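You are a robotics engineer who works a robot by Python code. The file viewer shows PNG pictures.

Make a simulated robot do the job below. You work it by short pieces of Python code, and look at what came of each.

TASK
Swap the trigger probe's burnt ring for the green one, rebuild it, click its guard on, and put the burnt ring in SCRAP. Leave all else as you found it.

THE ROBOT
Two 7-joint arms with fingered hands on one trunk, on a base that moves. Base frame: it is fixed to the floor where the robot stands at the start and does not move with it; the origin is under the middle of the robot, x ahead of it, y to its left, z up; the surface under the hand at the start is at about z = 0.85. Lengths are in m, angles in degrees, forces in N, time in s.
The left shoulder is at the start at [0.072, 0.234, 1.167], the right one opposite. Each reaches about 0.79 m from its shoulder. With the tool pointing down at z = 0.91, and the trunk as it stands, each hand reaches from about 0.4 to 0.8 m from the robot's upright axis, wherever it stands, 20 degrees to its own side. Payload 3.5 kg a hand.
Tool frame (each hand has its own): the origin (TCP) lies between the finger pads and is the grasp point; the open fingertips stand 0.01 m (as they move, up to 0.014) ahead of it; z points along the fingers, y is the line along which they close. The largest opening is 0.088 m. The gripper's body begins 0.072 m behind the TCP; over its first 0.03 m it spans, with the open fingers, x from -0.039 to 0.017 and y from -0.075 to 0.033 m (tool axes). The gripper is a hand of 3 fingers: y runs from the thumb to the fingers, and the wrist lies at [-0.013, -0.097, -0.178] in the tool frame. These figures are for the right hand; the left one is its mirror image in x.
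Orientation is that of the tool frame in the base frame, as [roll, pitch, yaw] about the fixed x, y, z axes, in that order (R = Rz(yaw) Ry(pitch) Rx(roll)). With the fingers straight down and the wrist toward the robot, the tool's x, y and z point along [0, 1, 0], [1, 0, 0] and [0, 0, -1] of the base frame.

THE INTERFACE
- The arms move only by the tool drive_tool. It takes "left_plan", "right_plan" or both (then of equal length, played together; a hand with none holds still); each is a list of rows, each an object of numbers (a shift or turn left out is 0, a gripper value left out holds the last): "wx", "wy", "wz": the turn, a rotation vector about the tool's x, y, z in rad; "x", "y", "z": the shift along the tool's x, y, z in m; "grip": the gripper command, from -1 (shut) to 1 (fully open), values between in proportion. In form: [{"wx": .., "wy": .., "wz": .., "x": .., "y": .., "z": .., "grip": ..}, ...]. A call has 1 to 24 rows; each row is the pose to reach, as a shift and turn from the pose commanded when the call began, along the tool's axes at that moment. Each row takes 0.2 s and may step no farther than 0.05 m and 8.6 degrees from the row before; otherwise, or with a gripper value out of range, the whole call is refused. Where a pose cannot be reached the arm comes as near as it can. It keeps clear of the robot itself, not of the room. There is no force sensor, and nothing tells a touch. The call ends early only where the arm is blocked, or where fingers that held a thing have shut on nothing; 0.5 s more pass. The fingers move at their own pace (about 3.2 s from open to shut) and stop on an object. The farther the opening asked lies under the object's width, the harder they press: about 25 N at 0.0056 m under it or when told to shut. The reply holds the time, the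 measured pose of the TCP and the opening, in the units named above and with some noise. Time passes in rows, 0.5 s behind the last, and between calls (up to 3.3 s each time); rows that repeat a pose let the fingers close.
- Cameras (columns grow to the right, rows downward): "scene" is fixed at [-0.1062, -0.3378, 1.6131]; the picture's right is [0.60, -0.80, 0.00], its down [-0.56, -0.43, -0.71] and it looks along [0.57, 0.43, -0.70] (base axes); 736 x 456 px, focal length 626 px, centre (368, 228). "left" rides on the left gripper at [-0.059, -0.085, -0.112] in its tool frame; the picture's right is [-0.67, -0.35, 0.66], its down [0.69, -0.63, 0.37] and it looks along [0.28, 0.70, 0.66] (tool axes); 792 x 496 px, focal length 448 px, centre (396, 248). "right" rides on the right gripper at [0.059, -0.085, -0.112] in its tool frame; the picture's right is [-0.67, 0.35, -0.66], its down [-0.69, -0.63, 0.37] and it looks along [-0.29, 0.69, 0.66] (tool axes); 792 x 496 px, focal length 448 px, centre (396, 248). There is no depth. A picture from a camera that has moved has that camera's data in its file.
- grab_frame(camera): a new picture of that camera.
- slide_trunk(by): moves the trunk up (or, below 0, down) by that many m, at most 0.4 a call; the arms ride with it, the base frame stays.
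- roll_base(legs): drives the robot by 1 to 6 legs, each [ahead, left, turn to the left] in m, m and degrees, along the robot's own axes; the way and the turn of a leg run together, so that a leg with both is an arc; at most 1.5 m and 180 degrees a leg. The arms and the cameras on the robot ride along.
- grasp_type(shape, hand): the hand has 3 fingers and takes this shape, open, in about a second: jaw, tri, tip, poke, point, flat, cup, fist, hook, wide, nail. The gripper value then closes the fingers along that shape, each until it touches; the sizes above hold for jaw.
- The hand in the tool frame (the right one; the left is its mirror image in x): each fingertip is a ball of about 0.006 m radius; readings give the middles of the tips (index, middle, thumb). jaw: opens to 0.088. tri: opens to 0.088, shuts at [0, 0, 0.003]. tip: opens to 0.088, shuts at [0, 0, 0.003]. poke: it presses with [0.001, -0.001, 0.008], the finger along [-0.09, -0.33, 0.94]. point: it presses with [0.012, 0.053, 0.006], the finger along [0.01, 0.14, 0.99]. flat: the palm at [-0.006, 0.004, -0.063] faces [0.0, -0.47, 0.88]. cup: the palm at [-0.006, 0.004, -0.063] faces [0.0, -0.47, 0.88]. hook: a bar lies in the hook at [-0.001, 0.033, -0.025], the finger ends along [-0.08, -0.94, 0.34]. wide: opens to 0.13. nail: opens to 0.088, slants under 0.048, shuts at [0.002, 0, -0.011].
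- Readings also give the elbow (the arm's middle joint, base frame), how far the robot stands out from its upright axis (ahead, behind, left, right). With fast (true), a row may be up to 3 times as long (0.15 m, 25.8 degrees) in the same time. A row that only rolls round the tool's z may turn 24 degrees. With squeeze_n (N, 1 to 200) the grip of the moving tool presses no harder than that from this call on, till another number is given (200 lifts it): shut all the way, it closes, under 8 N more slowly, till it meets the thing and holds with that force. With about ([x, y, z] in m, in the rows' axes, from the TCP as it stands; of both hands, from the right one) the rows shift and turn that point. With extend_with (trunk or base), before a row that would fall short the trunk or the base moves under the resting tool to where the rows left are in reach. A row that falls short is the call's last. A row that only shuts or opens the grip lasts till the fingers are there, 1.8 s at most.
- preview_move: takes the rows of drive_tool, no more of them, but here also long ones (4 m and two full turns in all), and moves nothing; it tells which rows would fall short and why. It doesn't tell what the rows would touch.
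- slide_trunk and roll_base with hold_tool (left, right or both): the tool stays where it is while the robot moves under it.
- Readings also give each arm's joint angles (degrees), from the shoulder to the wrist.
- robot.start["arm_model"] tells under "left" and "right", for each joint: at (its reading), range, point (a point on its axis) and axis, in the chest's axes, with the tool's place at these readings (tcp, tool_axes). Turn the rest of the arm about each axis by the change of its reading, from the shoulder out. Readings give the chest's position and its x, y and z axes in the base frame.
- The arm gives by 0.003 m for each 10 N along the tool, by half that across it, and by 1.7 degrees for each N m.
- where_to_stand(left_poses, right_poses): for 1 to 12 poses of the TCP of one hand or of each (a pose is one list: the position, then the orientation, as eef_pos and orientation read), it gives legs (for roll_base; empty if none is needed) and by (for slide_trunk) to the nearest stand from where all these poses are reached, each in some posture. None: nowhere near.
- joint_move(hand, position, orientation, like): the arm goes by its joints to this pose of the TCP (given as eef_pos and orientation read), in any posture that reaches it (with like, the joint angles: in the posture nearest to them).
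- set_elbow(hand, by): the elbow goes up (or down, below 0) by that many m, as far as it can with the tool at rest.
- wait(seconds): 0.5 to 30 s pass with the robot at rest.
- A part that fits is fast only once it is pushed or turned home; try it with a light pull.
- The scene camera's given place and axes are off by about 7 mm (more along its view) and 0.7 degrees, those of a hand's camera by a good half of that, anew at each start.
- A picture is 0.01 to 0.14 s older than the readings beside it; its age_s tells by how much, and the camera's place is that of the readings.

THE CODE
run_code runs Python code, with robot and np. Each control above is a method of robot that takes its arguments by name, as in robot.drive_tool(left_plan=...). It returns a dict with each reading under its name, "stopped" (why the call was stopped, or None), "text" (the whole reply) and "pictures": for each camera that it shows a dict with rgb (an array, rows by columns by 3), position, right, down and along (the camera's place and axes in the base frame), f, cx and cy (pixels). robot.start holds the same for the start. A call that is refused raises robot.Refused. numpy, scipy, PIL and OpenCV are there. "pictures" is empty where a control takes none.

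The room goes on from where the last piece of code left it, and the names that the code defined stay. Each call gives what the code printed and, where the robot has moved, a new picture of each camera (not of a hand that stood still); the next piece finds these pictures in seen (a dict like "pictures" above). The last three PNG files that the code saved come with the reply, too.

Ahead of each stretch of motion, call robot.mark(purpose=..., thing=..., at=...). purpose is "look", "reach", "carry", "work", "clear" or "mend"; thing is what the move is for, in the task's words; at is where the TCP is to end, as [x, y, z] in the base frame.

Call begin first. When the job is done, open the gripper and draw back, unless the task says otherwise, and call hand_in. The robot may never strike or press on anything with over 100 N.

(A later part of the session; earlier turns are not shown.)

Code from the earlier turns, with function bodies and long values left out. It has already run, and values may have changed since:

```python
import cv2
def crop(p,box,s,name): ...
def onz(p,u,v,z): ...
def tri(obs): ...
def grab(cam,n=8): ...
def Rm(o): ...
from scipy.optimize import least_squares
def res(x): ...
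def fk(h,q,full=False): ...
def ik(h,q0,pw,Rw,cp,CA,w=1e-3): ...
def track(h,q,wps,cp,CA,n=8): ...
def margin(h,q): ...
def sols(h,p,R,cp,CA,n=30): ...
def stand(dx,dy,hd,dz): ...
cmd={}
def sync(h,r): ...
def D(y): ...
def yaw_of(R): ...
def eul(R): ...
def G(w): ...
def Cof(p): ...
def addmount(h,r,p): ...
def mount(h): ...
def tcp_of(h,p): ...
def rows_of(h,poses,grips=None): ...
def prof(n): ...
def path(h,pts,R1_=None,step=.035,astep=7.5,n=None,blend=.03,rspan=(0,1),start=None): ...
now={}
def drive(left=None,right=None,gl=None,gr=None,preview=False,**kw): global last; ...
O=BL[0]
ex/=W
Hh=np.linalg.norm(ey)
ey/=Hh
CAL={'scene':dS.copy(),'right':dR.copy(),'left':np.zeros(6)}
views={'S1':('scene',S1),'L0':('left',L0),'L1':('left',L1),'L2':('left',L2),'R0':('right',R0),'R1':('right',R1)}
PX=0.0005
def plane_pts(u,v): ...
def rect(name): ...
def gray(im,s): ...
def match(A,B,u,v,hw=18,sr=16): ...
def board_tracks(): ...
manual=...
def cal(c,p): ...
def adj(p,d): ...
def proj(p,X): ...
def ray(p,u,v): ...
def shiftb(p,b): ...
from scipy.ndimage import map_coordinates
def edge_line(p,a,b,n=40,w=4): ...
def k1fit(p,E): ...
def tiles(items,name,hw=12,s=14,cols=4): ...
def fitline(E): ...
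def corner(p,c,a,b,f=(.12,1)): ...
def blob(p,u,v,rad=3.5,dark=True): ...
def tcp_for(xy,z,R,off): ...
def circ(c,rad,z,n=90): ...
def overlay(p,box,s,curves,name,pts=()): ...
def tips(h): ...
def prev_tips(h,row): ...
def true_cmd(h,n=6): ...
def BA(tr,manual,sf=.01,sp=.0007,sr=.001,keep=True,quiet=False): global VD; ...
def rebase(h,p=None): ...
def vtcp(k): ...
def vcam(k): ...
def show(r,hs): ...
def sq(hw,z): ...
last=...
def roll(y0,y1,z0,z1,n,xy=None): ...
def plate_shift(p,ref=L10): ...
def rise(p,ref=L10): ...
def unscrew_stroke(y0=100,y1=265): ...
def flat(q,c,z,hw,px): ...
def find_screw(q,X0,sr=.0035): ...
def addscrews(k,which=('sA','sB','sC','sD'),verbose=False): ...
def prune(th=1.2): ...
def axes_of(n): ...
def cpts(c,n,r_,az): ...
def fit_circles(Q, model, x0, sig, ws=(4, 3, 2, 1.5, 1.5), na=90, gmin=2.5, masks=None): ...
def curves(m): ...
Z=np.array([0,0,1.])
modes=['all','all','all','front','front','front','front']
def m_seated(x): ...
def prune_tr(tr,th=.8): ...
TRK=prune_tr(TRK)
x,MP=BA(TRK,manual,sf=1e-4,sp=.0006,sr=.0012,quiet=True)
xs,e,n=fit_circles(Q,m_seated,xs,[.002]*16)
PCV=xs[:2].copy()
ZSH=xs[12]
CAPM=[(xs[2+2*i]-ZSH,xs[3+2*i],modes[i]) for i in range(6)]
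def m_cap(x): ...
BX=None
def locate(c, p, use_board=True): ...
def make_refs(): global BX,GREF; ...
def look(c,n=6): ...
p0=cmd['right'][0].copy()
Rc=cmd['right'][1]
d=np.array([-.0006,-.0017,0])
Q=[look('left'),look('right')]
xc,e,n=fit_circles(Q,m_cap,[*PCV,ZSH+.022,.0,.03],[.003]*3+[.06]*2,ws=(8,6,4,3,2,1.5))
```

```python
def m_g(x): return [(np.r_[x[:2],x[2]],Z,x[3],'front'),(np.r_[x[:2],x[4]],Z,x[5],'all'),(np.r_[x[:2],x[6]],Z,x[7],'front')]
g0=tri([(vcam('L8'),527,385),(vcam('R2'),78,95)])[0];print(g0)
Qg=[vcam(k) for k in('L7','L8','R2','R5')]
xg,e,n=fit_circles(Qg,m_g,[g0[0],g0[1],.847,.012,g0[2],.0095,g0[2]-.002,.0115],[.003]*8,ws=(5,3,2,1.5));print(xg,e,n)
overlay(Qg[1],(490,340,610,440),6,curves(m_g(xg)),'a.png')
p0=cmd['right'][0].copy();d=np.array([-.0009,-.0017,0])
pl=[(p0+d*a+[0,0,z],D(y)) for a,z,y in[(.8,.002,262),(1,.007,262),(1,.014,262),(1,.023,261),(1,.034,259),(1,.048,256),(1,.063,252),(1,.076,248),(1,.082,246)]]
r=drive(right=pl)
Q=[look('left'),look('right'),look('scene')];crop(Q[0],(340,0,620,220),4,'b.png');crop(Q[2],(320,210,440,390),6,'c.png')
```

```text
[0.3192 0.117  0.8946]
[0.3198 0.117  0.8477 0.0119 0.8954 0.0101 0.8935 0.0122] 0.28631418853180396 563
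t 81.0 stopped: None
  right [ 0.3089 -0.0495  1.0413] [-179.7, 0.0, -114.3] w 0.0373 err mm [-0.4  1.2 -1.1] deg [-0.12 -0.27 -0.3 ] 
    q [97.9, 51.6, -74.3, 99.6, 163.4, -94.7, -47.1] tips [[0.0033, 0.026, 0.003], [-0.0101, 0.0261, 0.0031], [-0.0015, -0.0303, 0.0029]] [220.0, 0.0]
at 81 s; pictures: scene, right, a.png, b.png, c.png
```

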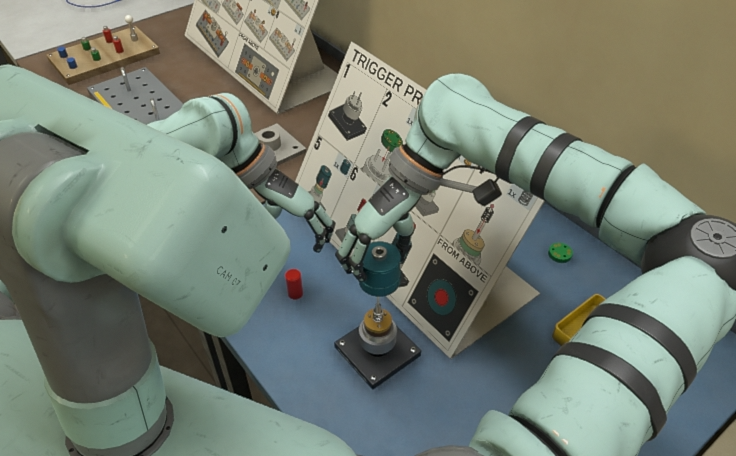

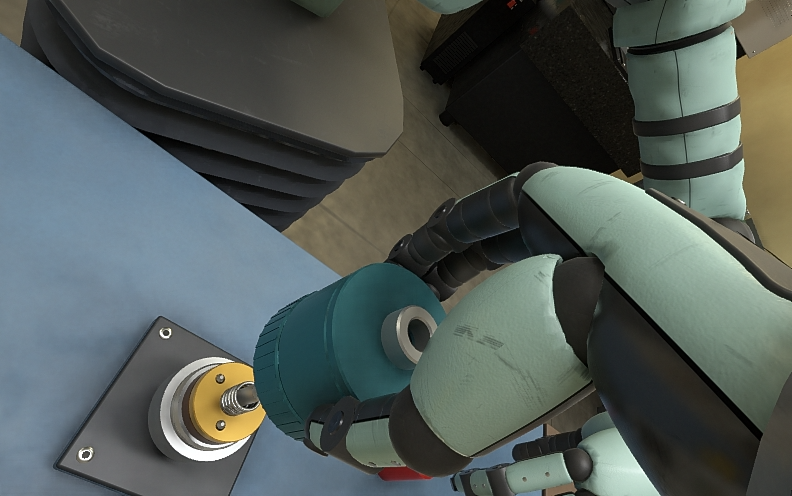

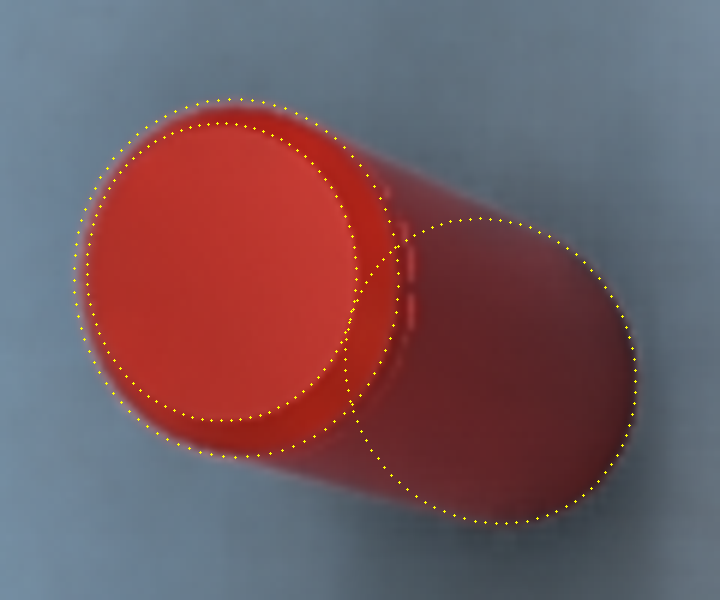

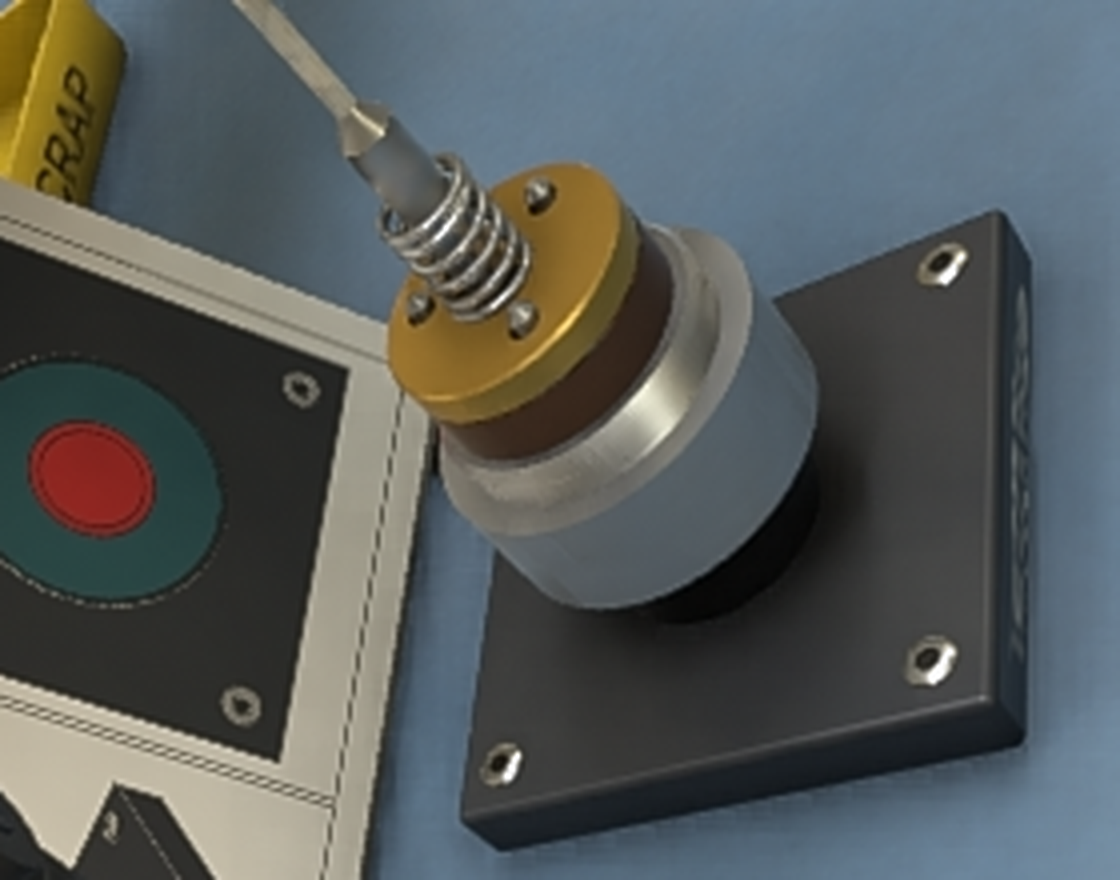

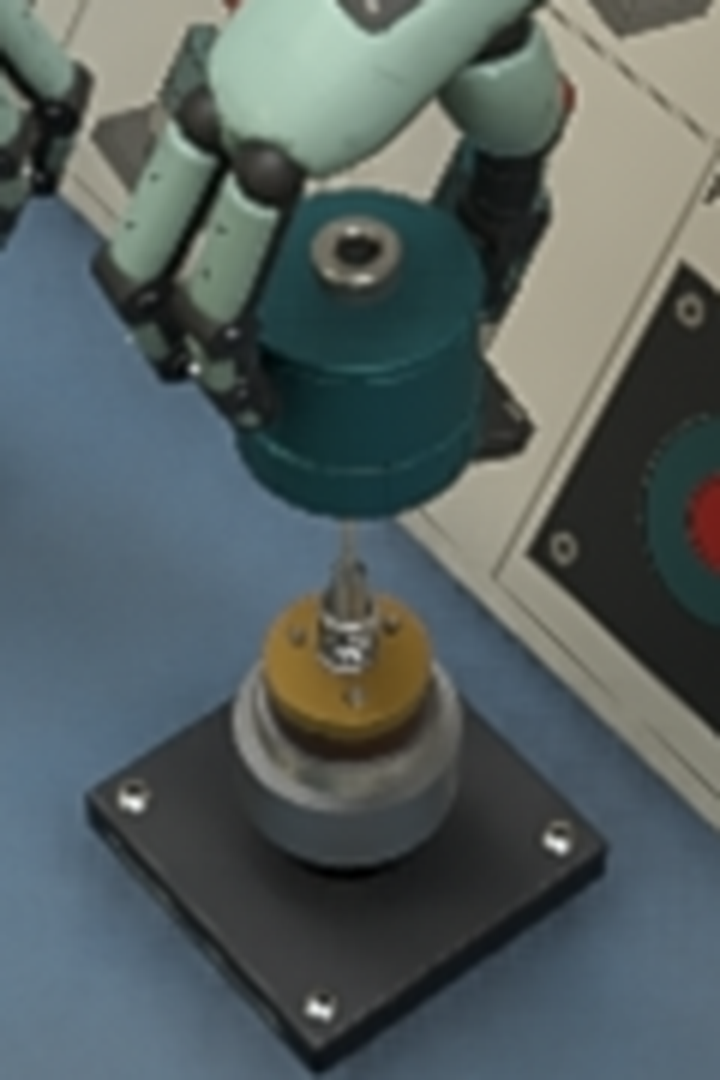

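```python
QOPEN=Q;views['R9']=('right',Q[1]['raw']);addscrews('R9')
CP=np.array([.29,-.21,.8835])
robot.mark(purpose='carry',thing='cap',at=list(CP))
pl=path('right',[[.296,-.16,1.042],CP+[0,0,.06],CP+[0,0,.006]],D(205),blend=.05,rspan=(0,.8))+[(CP+[0,0,.002],D(205)),(CP,D(205))]
_=drive(right=pl,preview=True)
if 'every row' in _['text']:
    r=drive(right=pl)
    Q=[look('right'),look('scene')]
    xc,e,n=fit_circles(Q,m_cap,[CP[0]+.002,CP[1],.848,.0,.0],[.003]*3+[.06]*2,ws=(8,6,4,3,2,1.5));print(xc[:3],np.degrees(xc[3:]),e,n)
    overlay(Q[0],(170,240,470,480),4,curves(m_cap(xc)),'b.png')
```

```text
every row is in reach
right fingertips at the last pose, as now bent (base frame): [[0.274, -0.188, 0.88], [0.288, -0.182, 0.88], [0.303, -0.237, 0.88]]
t 83.8 stopped: None
  right [ 0.2899 -0.2101  0.8835] [180.0, 0.0, -154.9] w 0.037 err mm [-0.1 -0.1  0. ] deg [-0.  -0.   0.1] 
    q [69.2, 85.9, -81.6, 127.8, 127.6, -50.0, -48.2] tips [[0.0033, 0.026, 0.003], [-0.0101, 0.0261, 0.0031], [0.0001, -0.0296, 0.0031]] [30.0, -200.0]
[ 0.2905 -0.2122  0.8475] [0.7448 0.0206] 0.4760711894439314 575
at 84 s; pictures: scene, right, b.png
```

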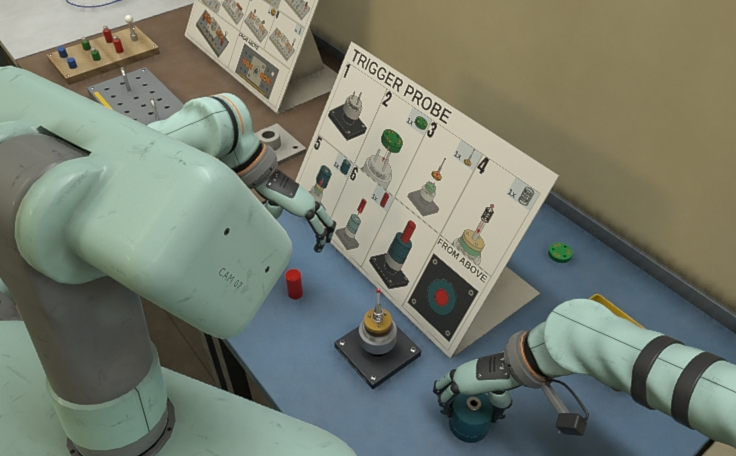

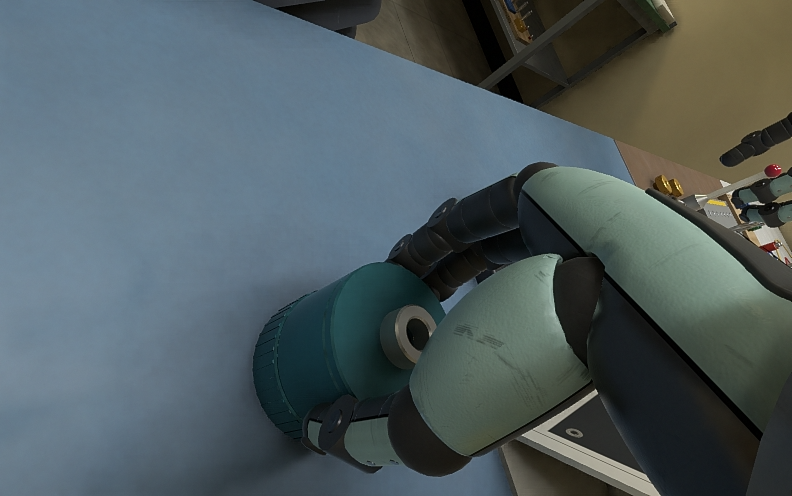

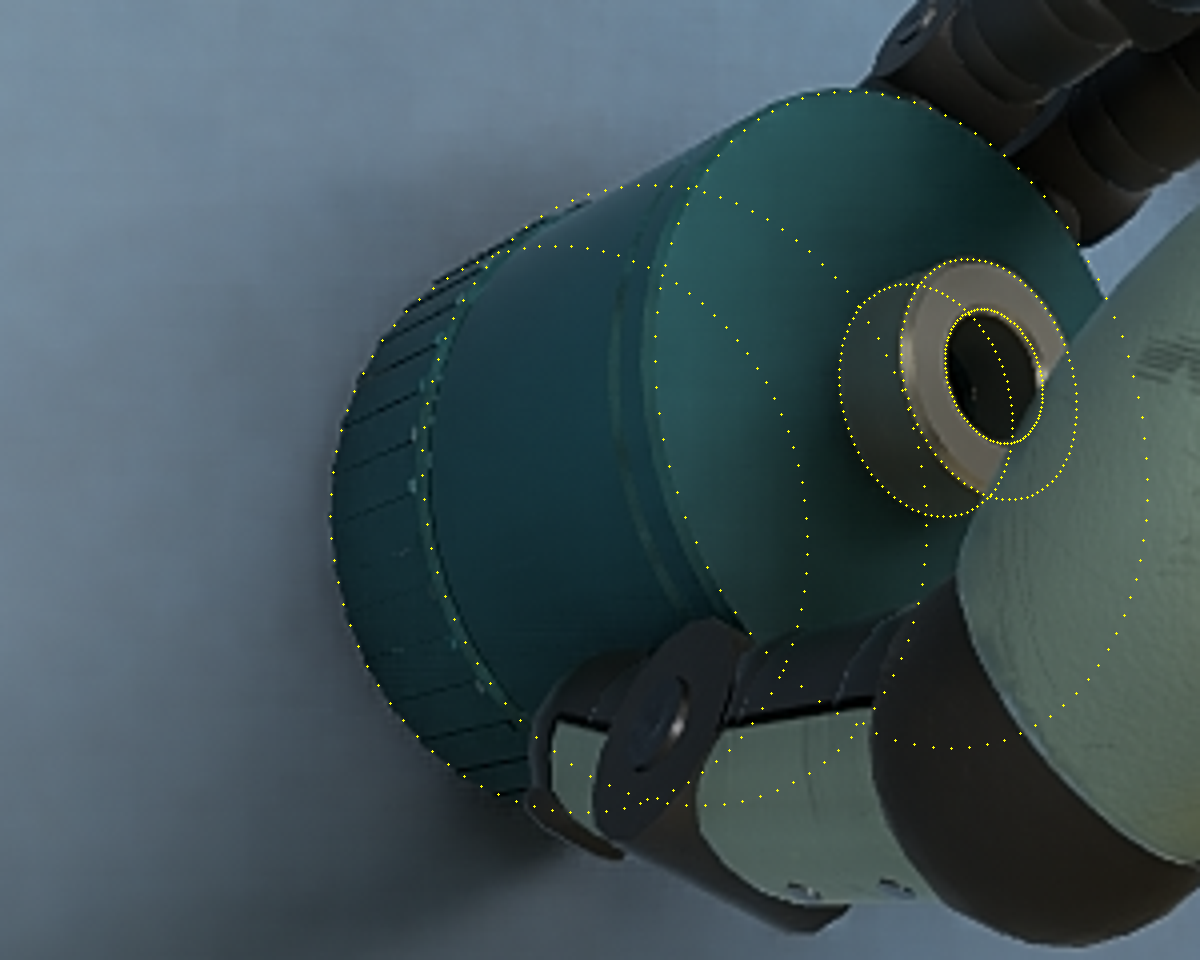

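```python
RW=np.array([.318,-.195,.985])
robot.mark(purpose='clear',thing='cap',at=list(RW))
pl=[cmd['right']]+path('right',[CP+[0,0,.05],RW],D(168),step=.025,rspan=(.15,1))
r=drive(right=pl,gr=G(.066))
QR=look('right');QL=look('left');QS=look('scene');views['R10']=('right',QR['raw']);addscrews('R10');print(QR.get('n'),QR.get('d'))
uv=proj(QR,[*PCV,.93]);print(uv)
crop(QR,(int(uv[0])-130,max(0,int(uv[1])-110),int(uv[0])+130,int(uv[1])+110),5,'a.png')
```

```text
t 86.8 stopped: None
  right [ 0.3181 -0.1958  0.9842] [-179.9, 0.0, 168.0] w 0.0664 err mm [ 0.1 -0.8 -0.8] deg [-0.1   0.02 -0.  ] 
    q [82.6, 96.4, -77.6, 138.4, 109.6, -45.2, 7.2] tips [[0.0052, 0.039, 0.0023], [-0.0092, 0.0396, 0.0039], [0.0, -0.0396, 0.0018]] [10.0, -80.0]
4 [ 0.0003  0.0003  0.0012 -0.0003  0.0005  0.0005]
[365.7847 138.8687]
at 87 s; pictures: scene, right, a.png
```

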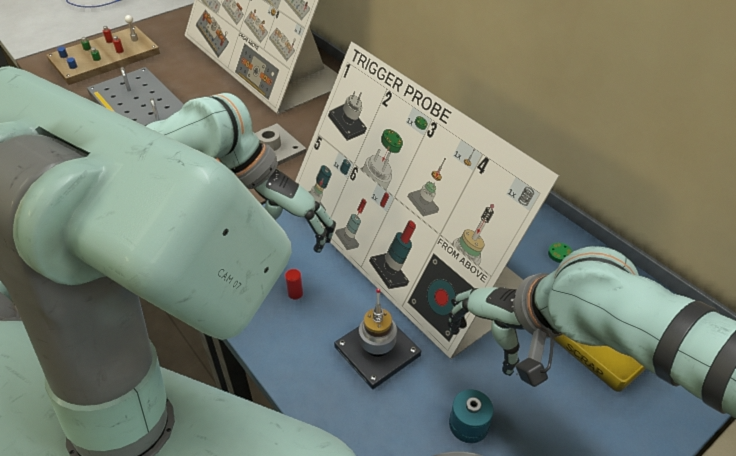

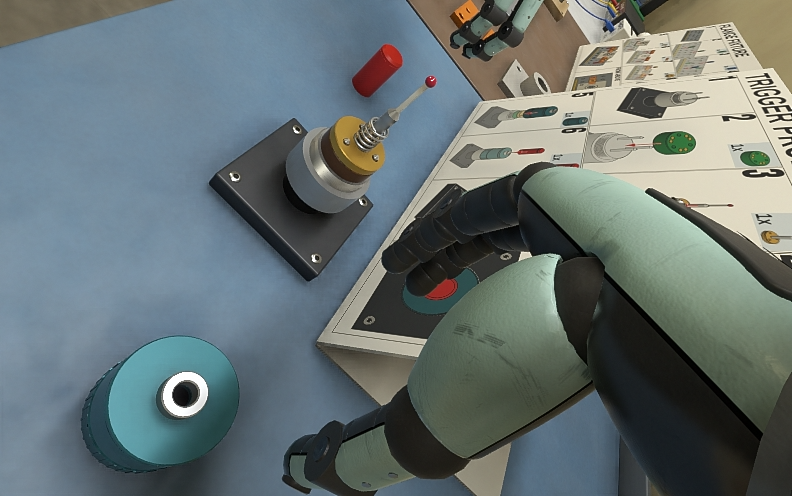

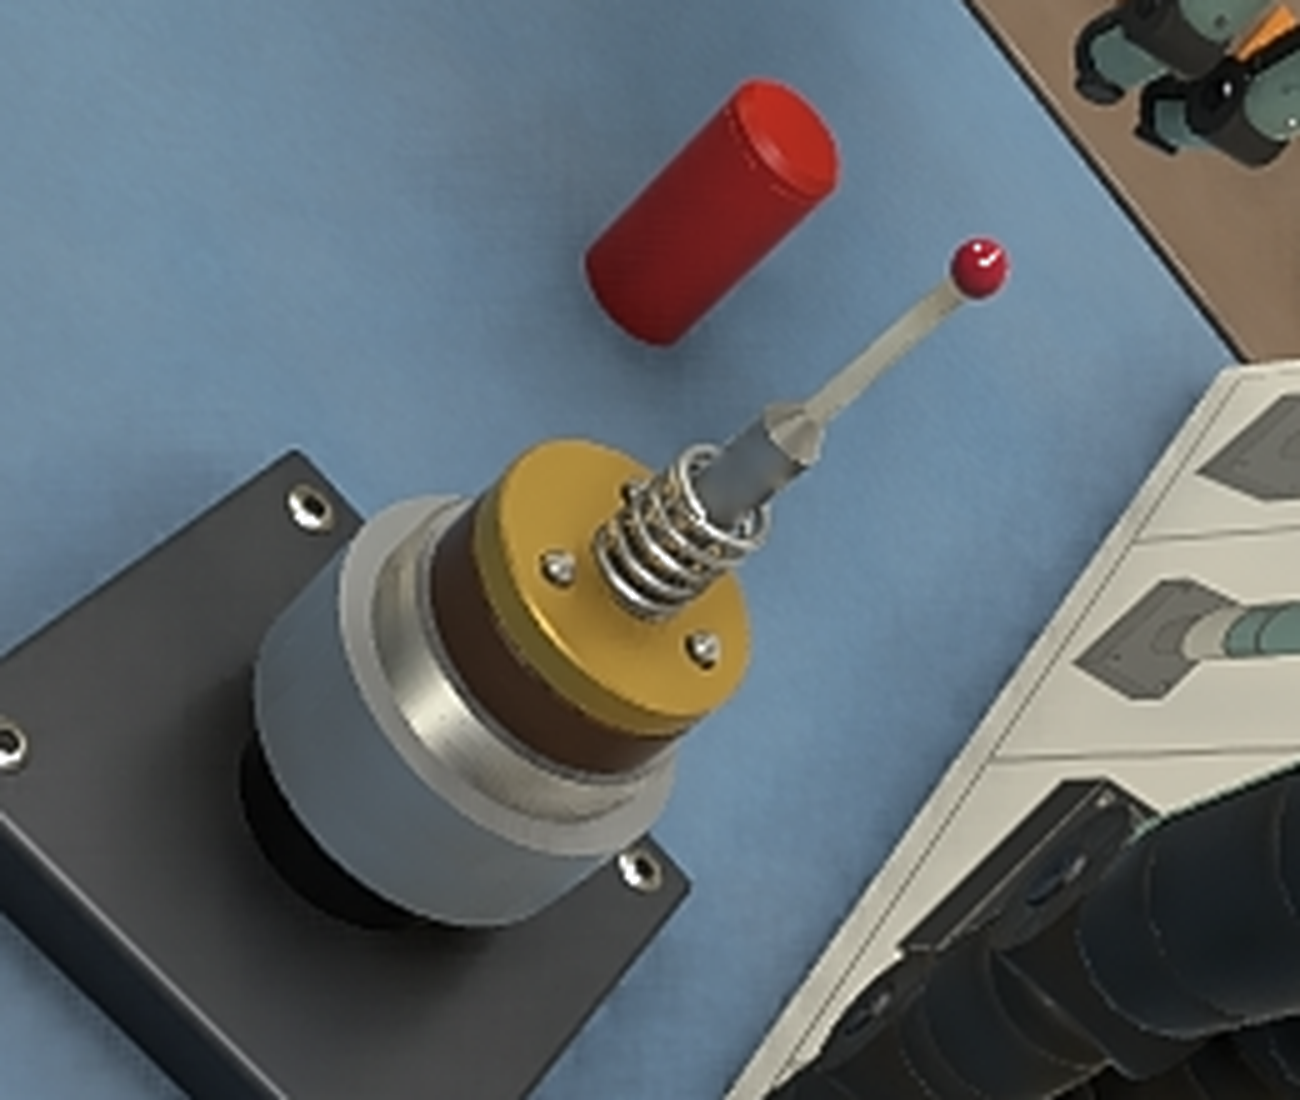

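```python
manual['BR']['R10']=corner(QR,(316,343),(380,250),(400,356));del manual['BR']['R10']
views['L20']=('left',QL['raw']);addscrews('L20')
x,MP=BA(TRK,manual,sf=1e-4,sp=.0006,sr=.0012,quiet=True)
TRK=prune_tr(board_tracks(),th=1.5);x,MP=BA(TRK,manual,sf=1e-4,sp=.0006,sr=.0012,quiet=True);print((MP['sA']+MP['sC']+MP['sB']+MP['sD'])/4);make_refs()
QL=vcam('L20');QR=vcam('R10');Q9=vcam('R9')
print('ball',tri([(QR,235+980/5,28+268/5),(QS,378.2,291)]))
print('pin1',tri([(QR,235+560/5,28+568/5),(QL,340+540/4,194/4)]))
print('pin2',tri([(QR,235+704/5,28+649/5),(QL,340+418/4,306/4)]))
print('pin3',tri([(QR,235+634/5,28+495/5),(QL,340+522/4,320/4)]))
md2=['all','front','front','front','front','front','front','all']
def m_open(x): return [(np.r_[x[:2],x[2+2*i]],Z,x[3+2*i],md) for i,md in enumerate(md2)]
xo,e,n=fit_circles([QL,QR,Q9],m_open,[*PCV,.9265,.019,.9215,.019,.911,.019,.9013,.026,.8803,.026,.9013,.021,.9555,.0042,.943,.007],[.002]*18,ws=(3,2,1.5,1.5));print(xo[:2],xo[2:].reshape(-1,2),e,n)
overlay(QL,(380,0,570,170),6,curves(m_open(xo)),'a.png');overlay(QR,(270,60,450,220),7,curves(m_open(xo)),'b.png')
xcap,e,n=fit_circles([QR,QS],m_cap,[.2905,-.2122,.8477,0,0],[.003]*3+[.001]*2,ws=(6,4,3,2,1.5));print('cap',xcap,e)
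```

```text
[316. 343.] -> [316.3407 341.2893] 0.02 0.02
scene [ 0.005  -0.0013 -0.0025 -0.0095  0.0039  0.004   0.      0.    ] +- [0.0011 0.0018 0.0019 0.001  0.0013 0.0011 0.0001 0.0001]
left [ 0.0018 -0.0004 -0.0023  0.0043  0.0048 -0.0089 -0.     -0.    ] +- [0.0016 0.0009 0.0016 0.0012 0.0011 0.0011 0.0001 0.0001]
right [ 0.0016 -0.001   0.0052  0.0072  0.0013  0.0034 -0.     -0.    ] +- [0.0016 0.0009 0.0016 0.0013 0.0011 0.0011 0.0001 0.0001]
chi2 197.61852241525418
scene [ 0.0052 -0.0009 -0.0028 -0.009   0.0037  0.0039  0.      0.    ] +- [0.001  0.0018 0.0019 0.0009 0.0012 0.0011 0.0001 0.0001]
left [ 0.0019 -0.0005 -0.0024  0.0041  0.0042 -0.0089 -0.     -0.    ] +- [0.0016 0.0009 0.0016 0.0012 0.001  0.001  0.0001 0.0001]
right [ 0.0017 -0.0009  0.0051  0.0078  0.0013  0.0036 -0.     -0.    ] +- [0.0016 0.0009 0.0016 0.0013 0.001  0.0011 0.0001 0.0001]
chi2 206.83925378555222
[ 0.3109 -0.0484  0.8629]
ball (array([ 0.3111, -0.0475,  0.9854]), [array([-0.3, -0.1]), array([ 0.1, -0.1])])
pin1 (array([ 0.3021, -0.0574,  0.9269]), [array([-0.1, -0. ]), array([-0.1,  0. ])])
pin2 (array([ 0.323 , -0.0519,  0.9269]), [array([0.2, 0.1]), array([ 0.2, -0. ])])
pin3 (array([ 0.3076, -0.0366,  0.9264]), [array([0.6, 0.2]), array([ 0.7, -0.2])])
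[ 0.3111 -0.0482] [[0.9251 0.019 ]
 [0.9197 0.0188]
 [0.9101 0.0189]
 [0.9018 0.0262]
 [0.8805 0.0261]
 [0.9015 0.0215]
 [0.9555 0.0038]
 [0.9438 0.0061]] 0.2882269620651754 976
cap [ 0.2917 -0.2117  0.8471  0.0004  0.0004] 0.38978395431540547
at 87 s; pictures: a.png, b.png
```

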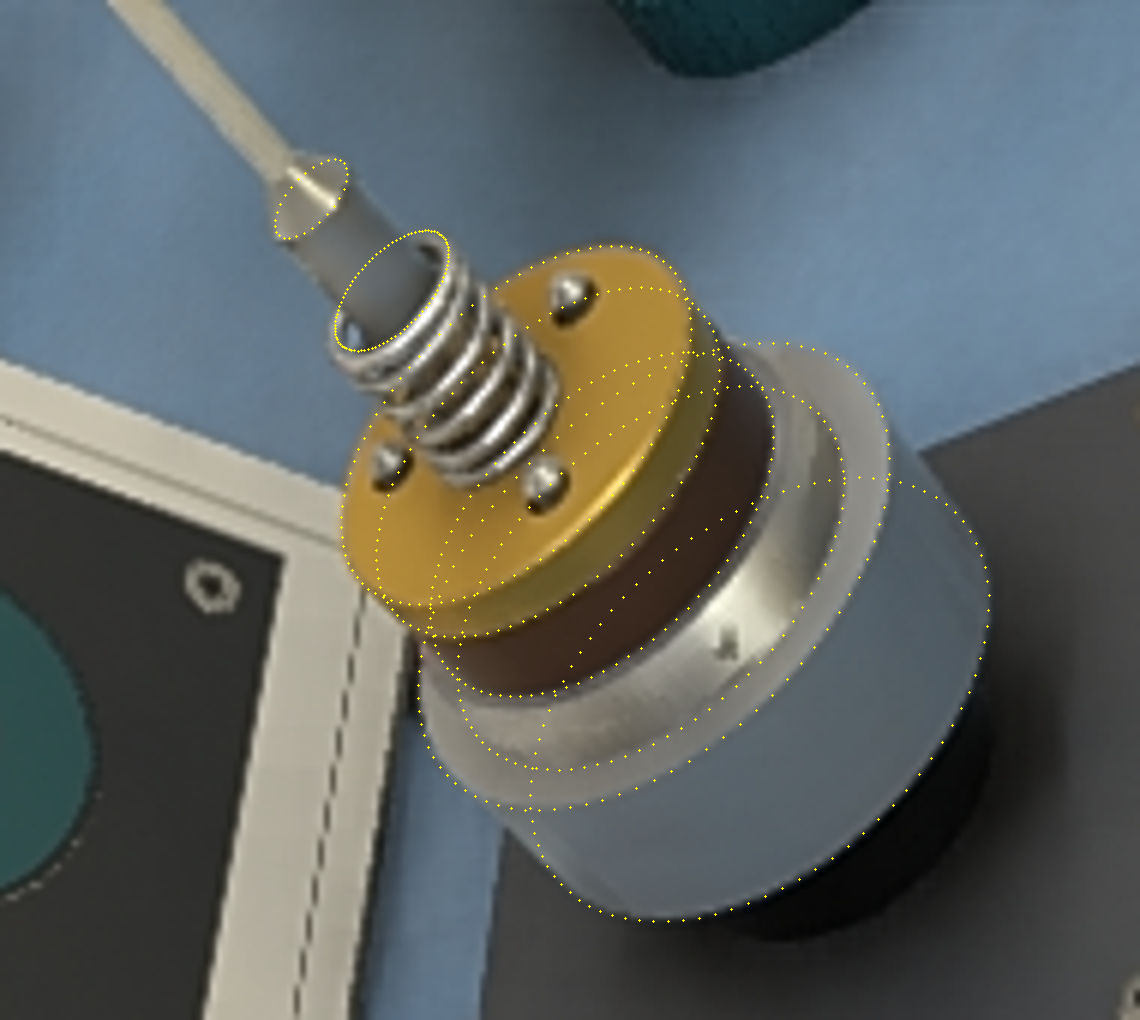

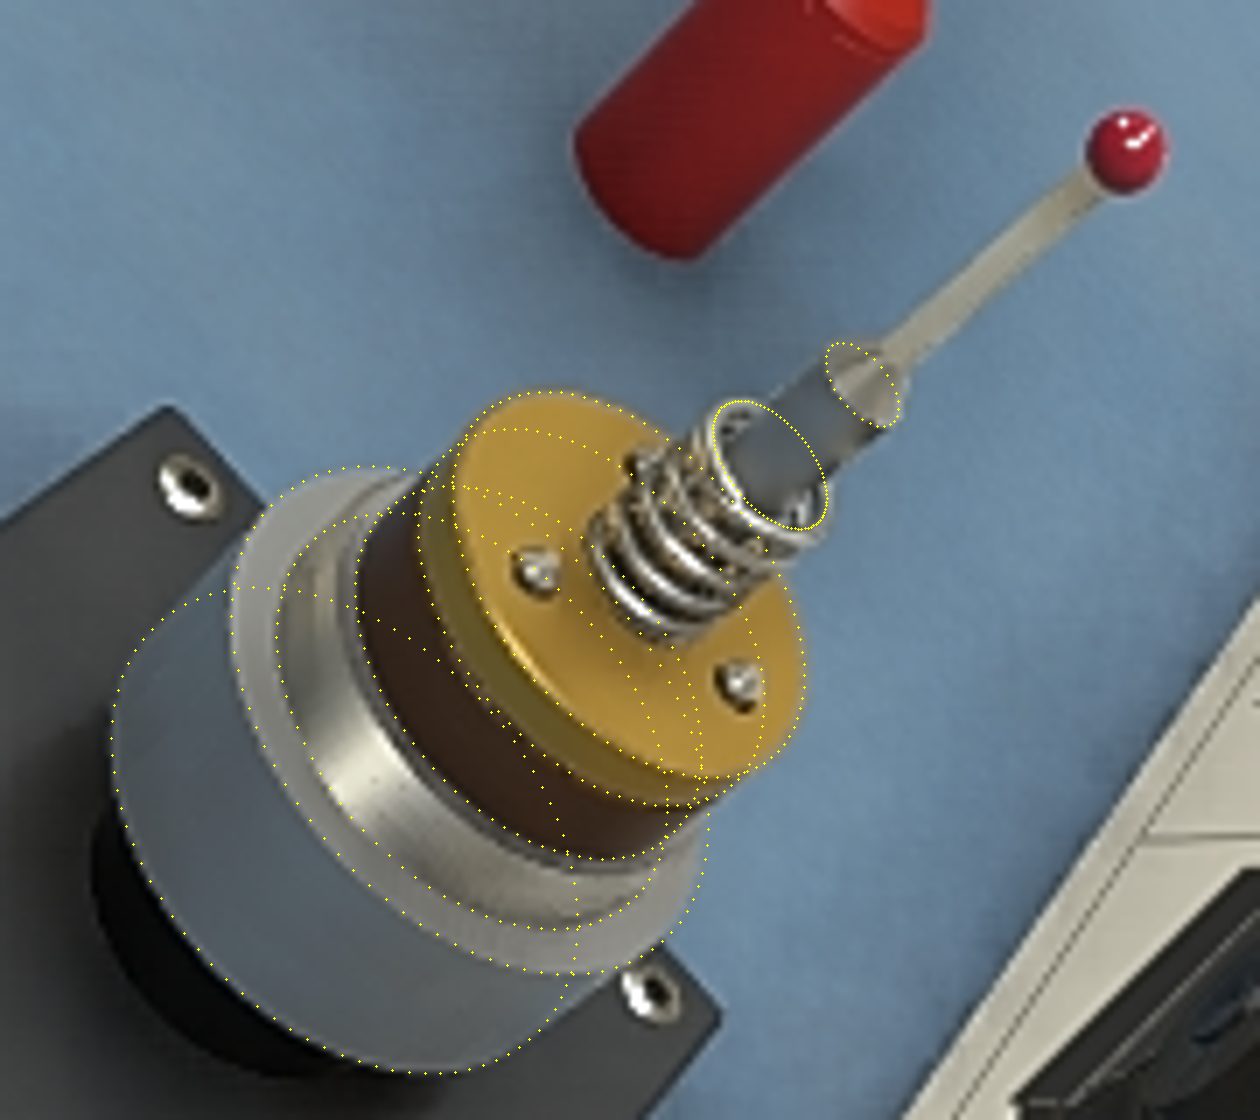

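```python
PC=np.array([.3110,-.0482]);YL=35
gS=tcp_for(PC,.9555,D(YL),(.002,.0005))
robot.mark(purpose='reach',thing='stylus with its spring',at=list(gS))
pl=path('left',[[.322,.04,1.02],[gS[0],gS[1],1.02],gS],D(YL),step=.025,blend=.035,rspan=(0,.7))
_=drive(left=pl,preview=True)
if 'every row' in _['text']:
    r=drive(left=pl,gl=[None]*(len(pl)-4)+[G(.024)]*4)
    QL=look('left');QR=look('right');print(QL['tcp'][0],QL['n'])
    def balls(q,h,rad=.006):
        return [cpts(X,X-q['position']+[1e-4,0,0],rad,np.linspace(0,6.28,40)) for X in tips(h)]
    overlay(QL,(320,250,520,430),6,balls(QL,'left')+[circ(PC,.004,.9555,30)],'a.png');overlay(QR,(320,50,480,190),8,balls(QR,'left')+[circ(PC,.004,.9555,30)],'b.png')
```

```text
every row is in reach
left fingertips at the last pose, as now bent (base frame): [[0.32, -0.078, 0.952], [0.334, -0.07, 0.952], [0.29, -0.023, 0.953]]
t 89.4 stopped: None
  left [ 0.3085 -0.0503  0.9549] [179.9, 0.0, 34.5] w 0.0242 err mm [-0.6 -1.4 -0.6] deg [-0.08 -0.06 -0.5 ] 
    q [68.3, 31.9, -53.6, 117.0, 87.0, -87.7, 45.0] tips [[-0.0054, 0.0137, 0.003], [0.0103, 0.0181, 0.0027], [-0.0006, -0.0149, 0.002]] [110.0, -80.0]
[ 0.3083 -0.0509  0.955 ] 7
at 89 s; pictures: scene, left, a.png, b.png
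```

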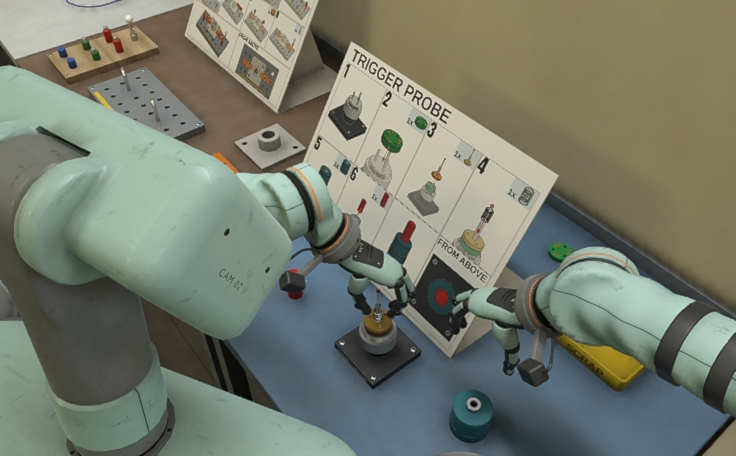

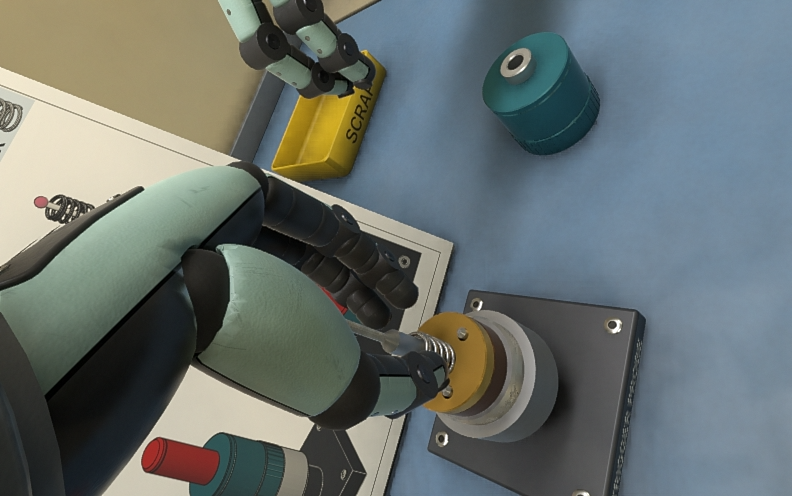

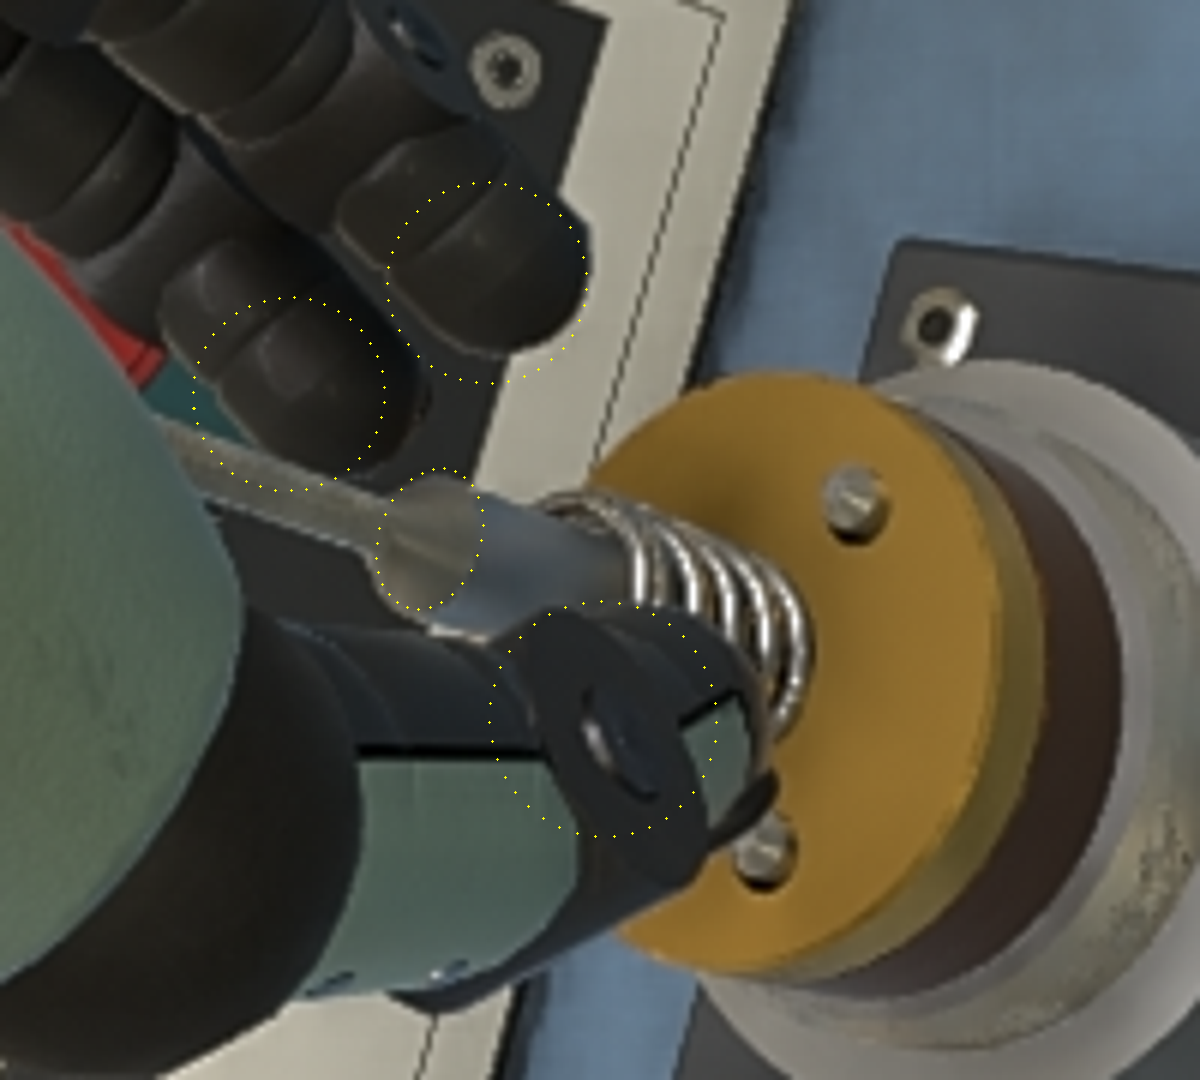

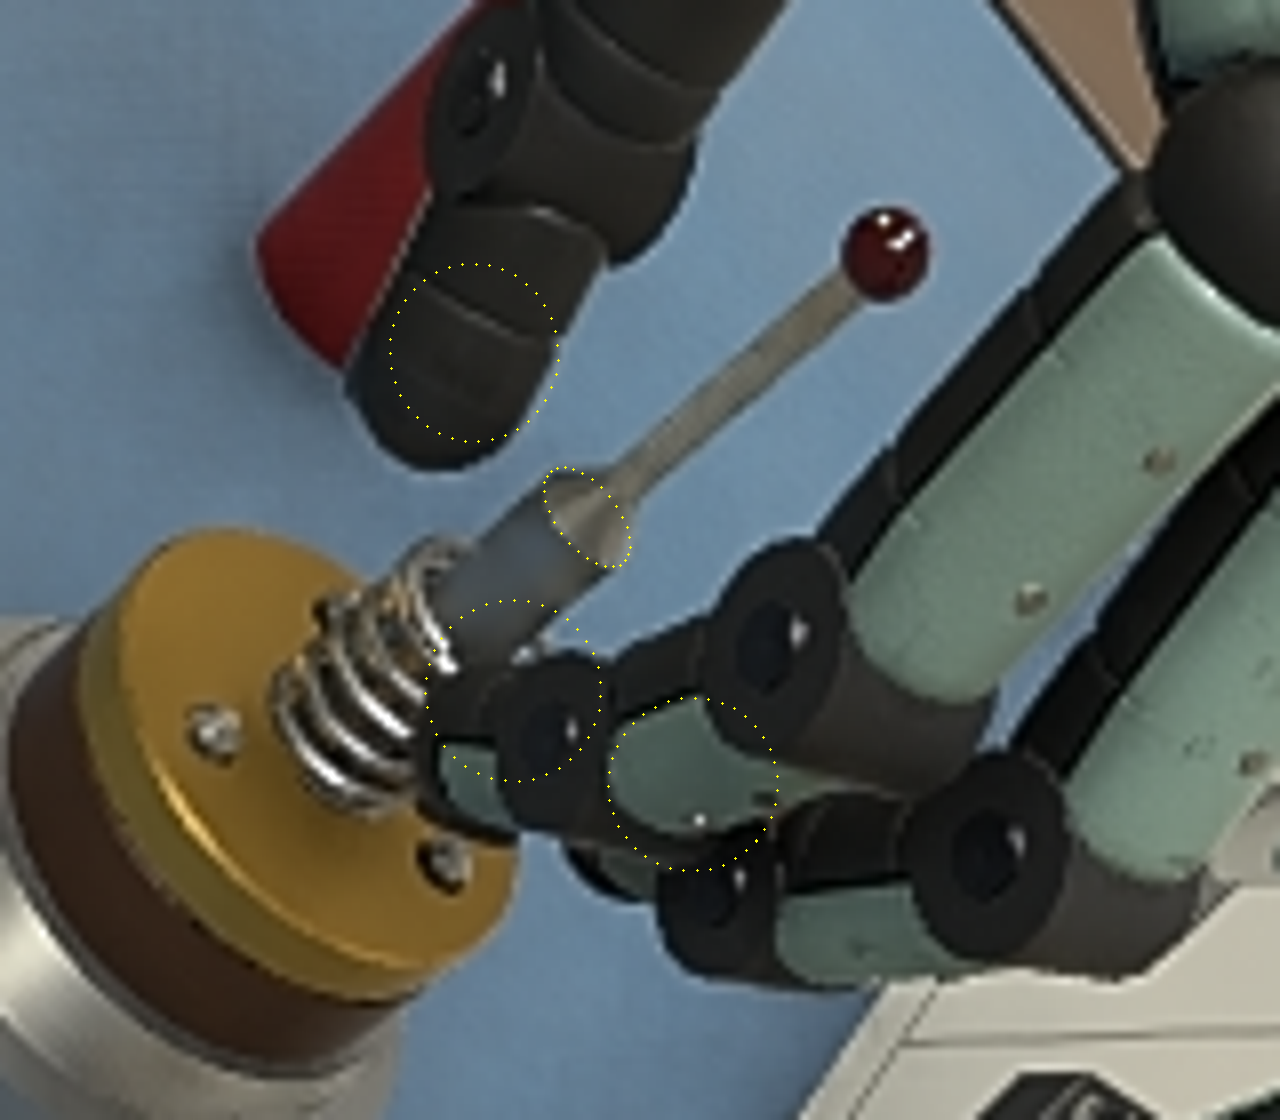

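```python
DZ=.0025
rebase('left',cmd['left'][0]+[-.0007,-.0014,0])
gS=tcp_for([.3112,-.0481],.9568,D(YL),(.0018,.0005))
r=drive(left=[(gS,D(YL))]*2,gl=[None,-1],squeeze_n=10)
QL=look('left');QR=look('right');print(QL['tcp'][0],QL['n'])
def tips(h): return [now[h][0]+now[h][1]@np.array(t)-[0,0,DZ] for t in last[h+'_fingertips']]
overlay(QL,(320,250,520,430),6,balls(QL,'left')+[circ(PC,.004,.9555,30)],'a.png');overlay(QR,(320,50,480,190),8,balls(QR,'left')+[circ(PC,.004,.9555,30)],'b.png')
```

```text
t 91.2 stopped: None
  left [ 0.3099 -0.0481  0.9571] [179.8, -0.1, 34.7] w 0.0007 err mm [0.5 0.6 0.3] deg [-0.11 -0.2  -0.3 ] 
    q [68.4, 32.3, -53.3, 116.9, 87.4, -87.6, 44.7] tips [[-0.0049, 0.0042, 0.003], [0.0092, 0.005, 0.0037], [-0.0015, -0.0078, 0.0023]] [110.0, -80.0]
[ 0.3098 -0.0485  0.9569] 8
at 91 s; pictures: scene, left, a.png, b.png
```

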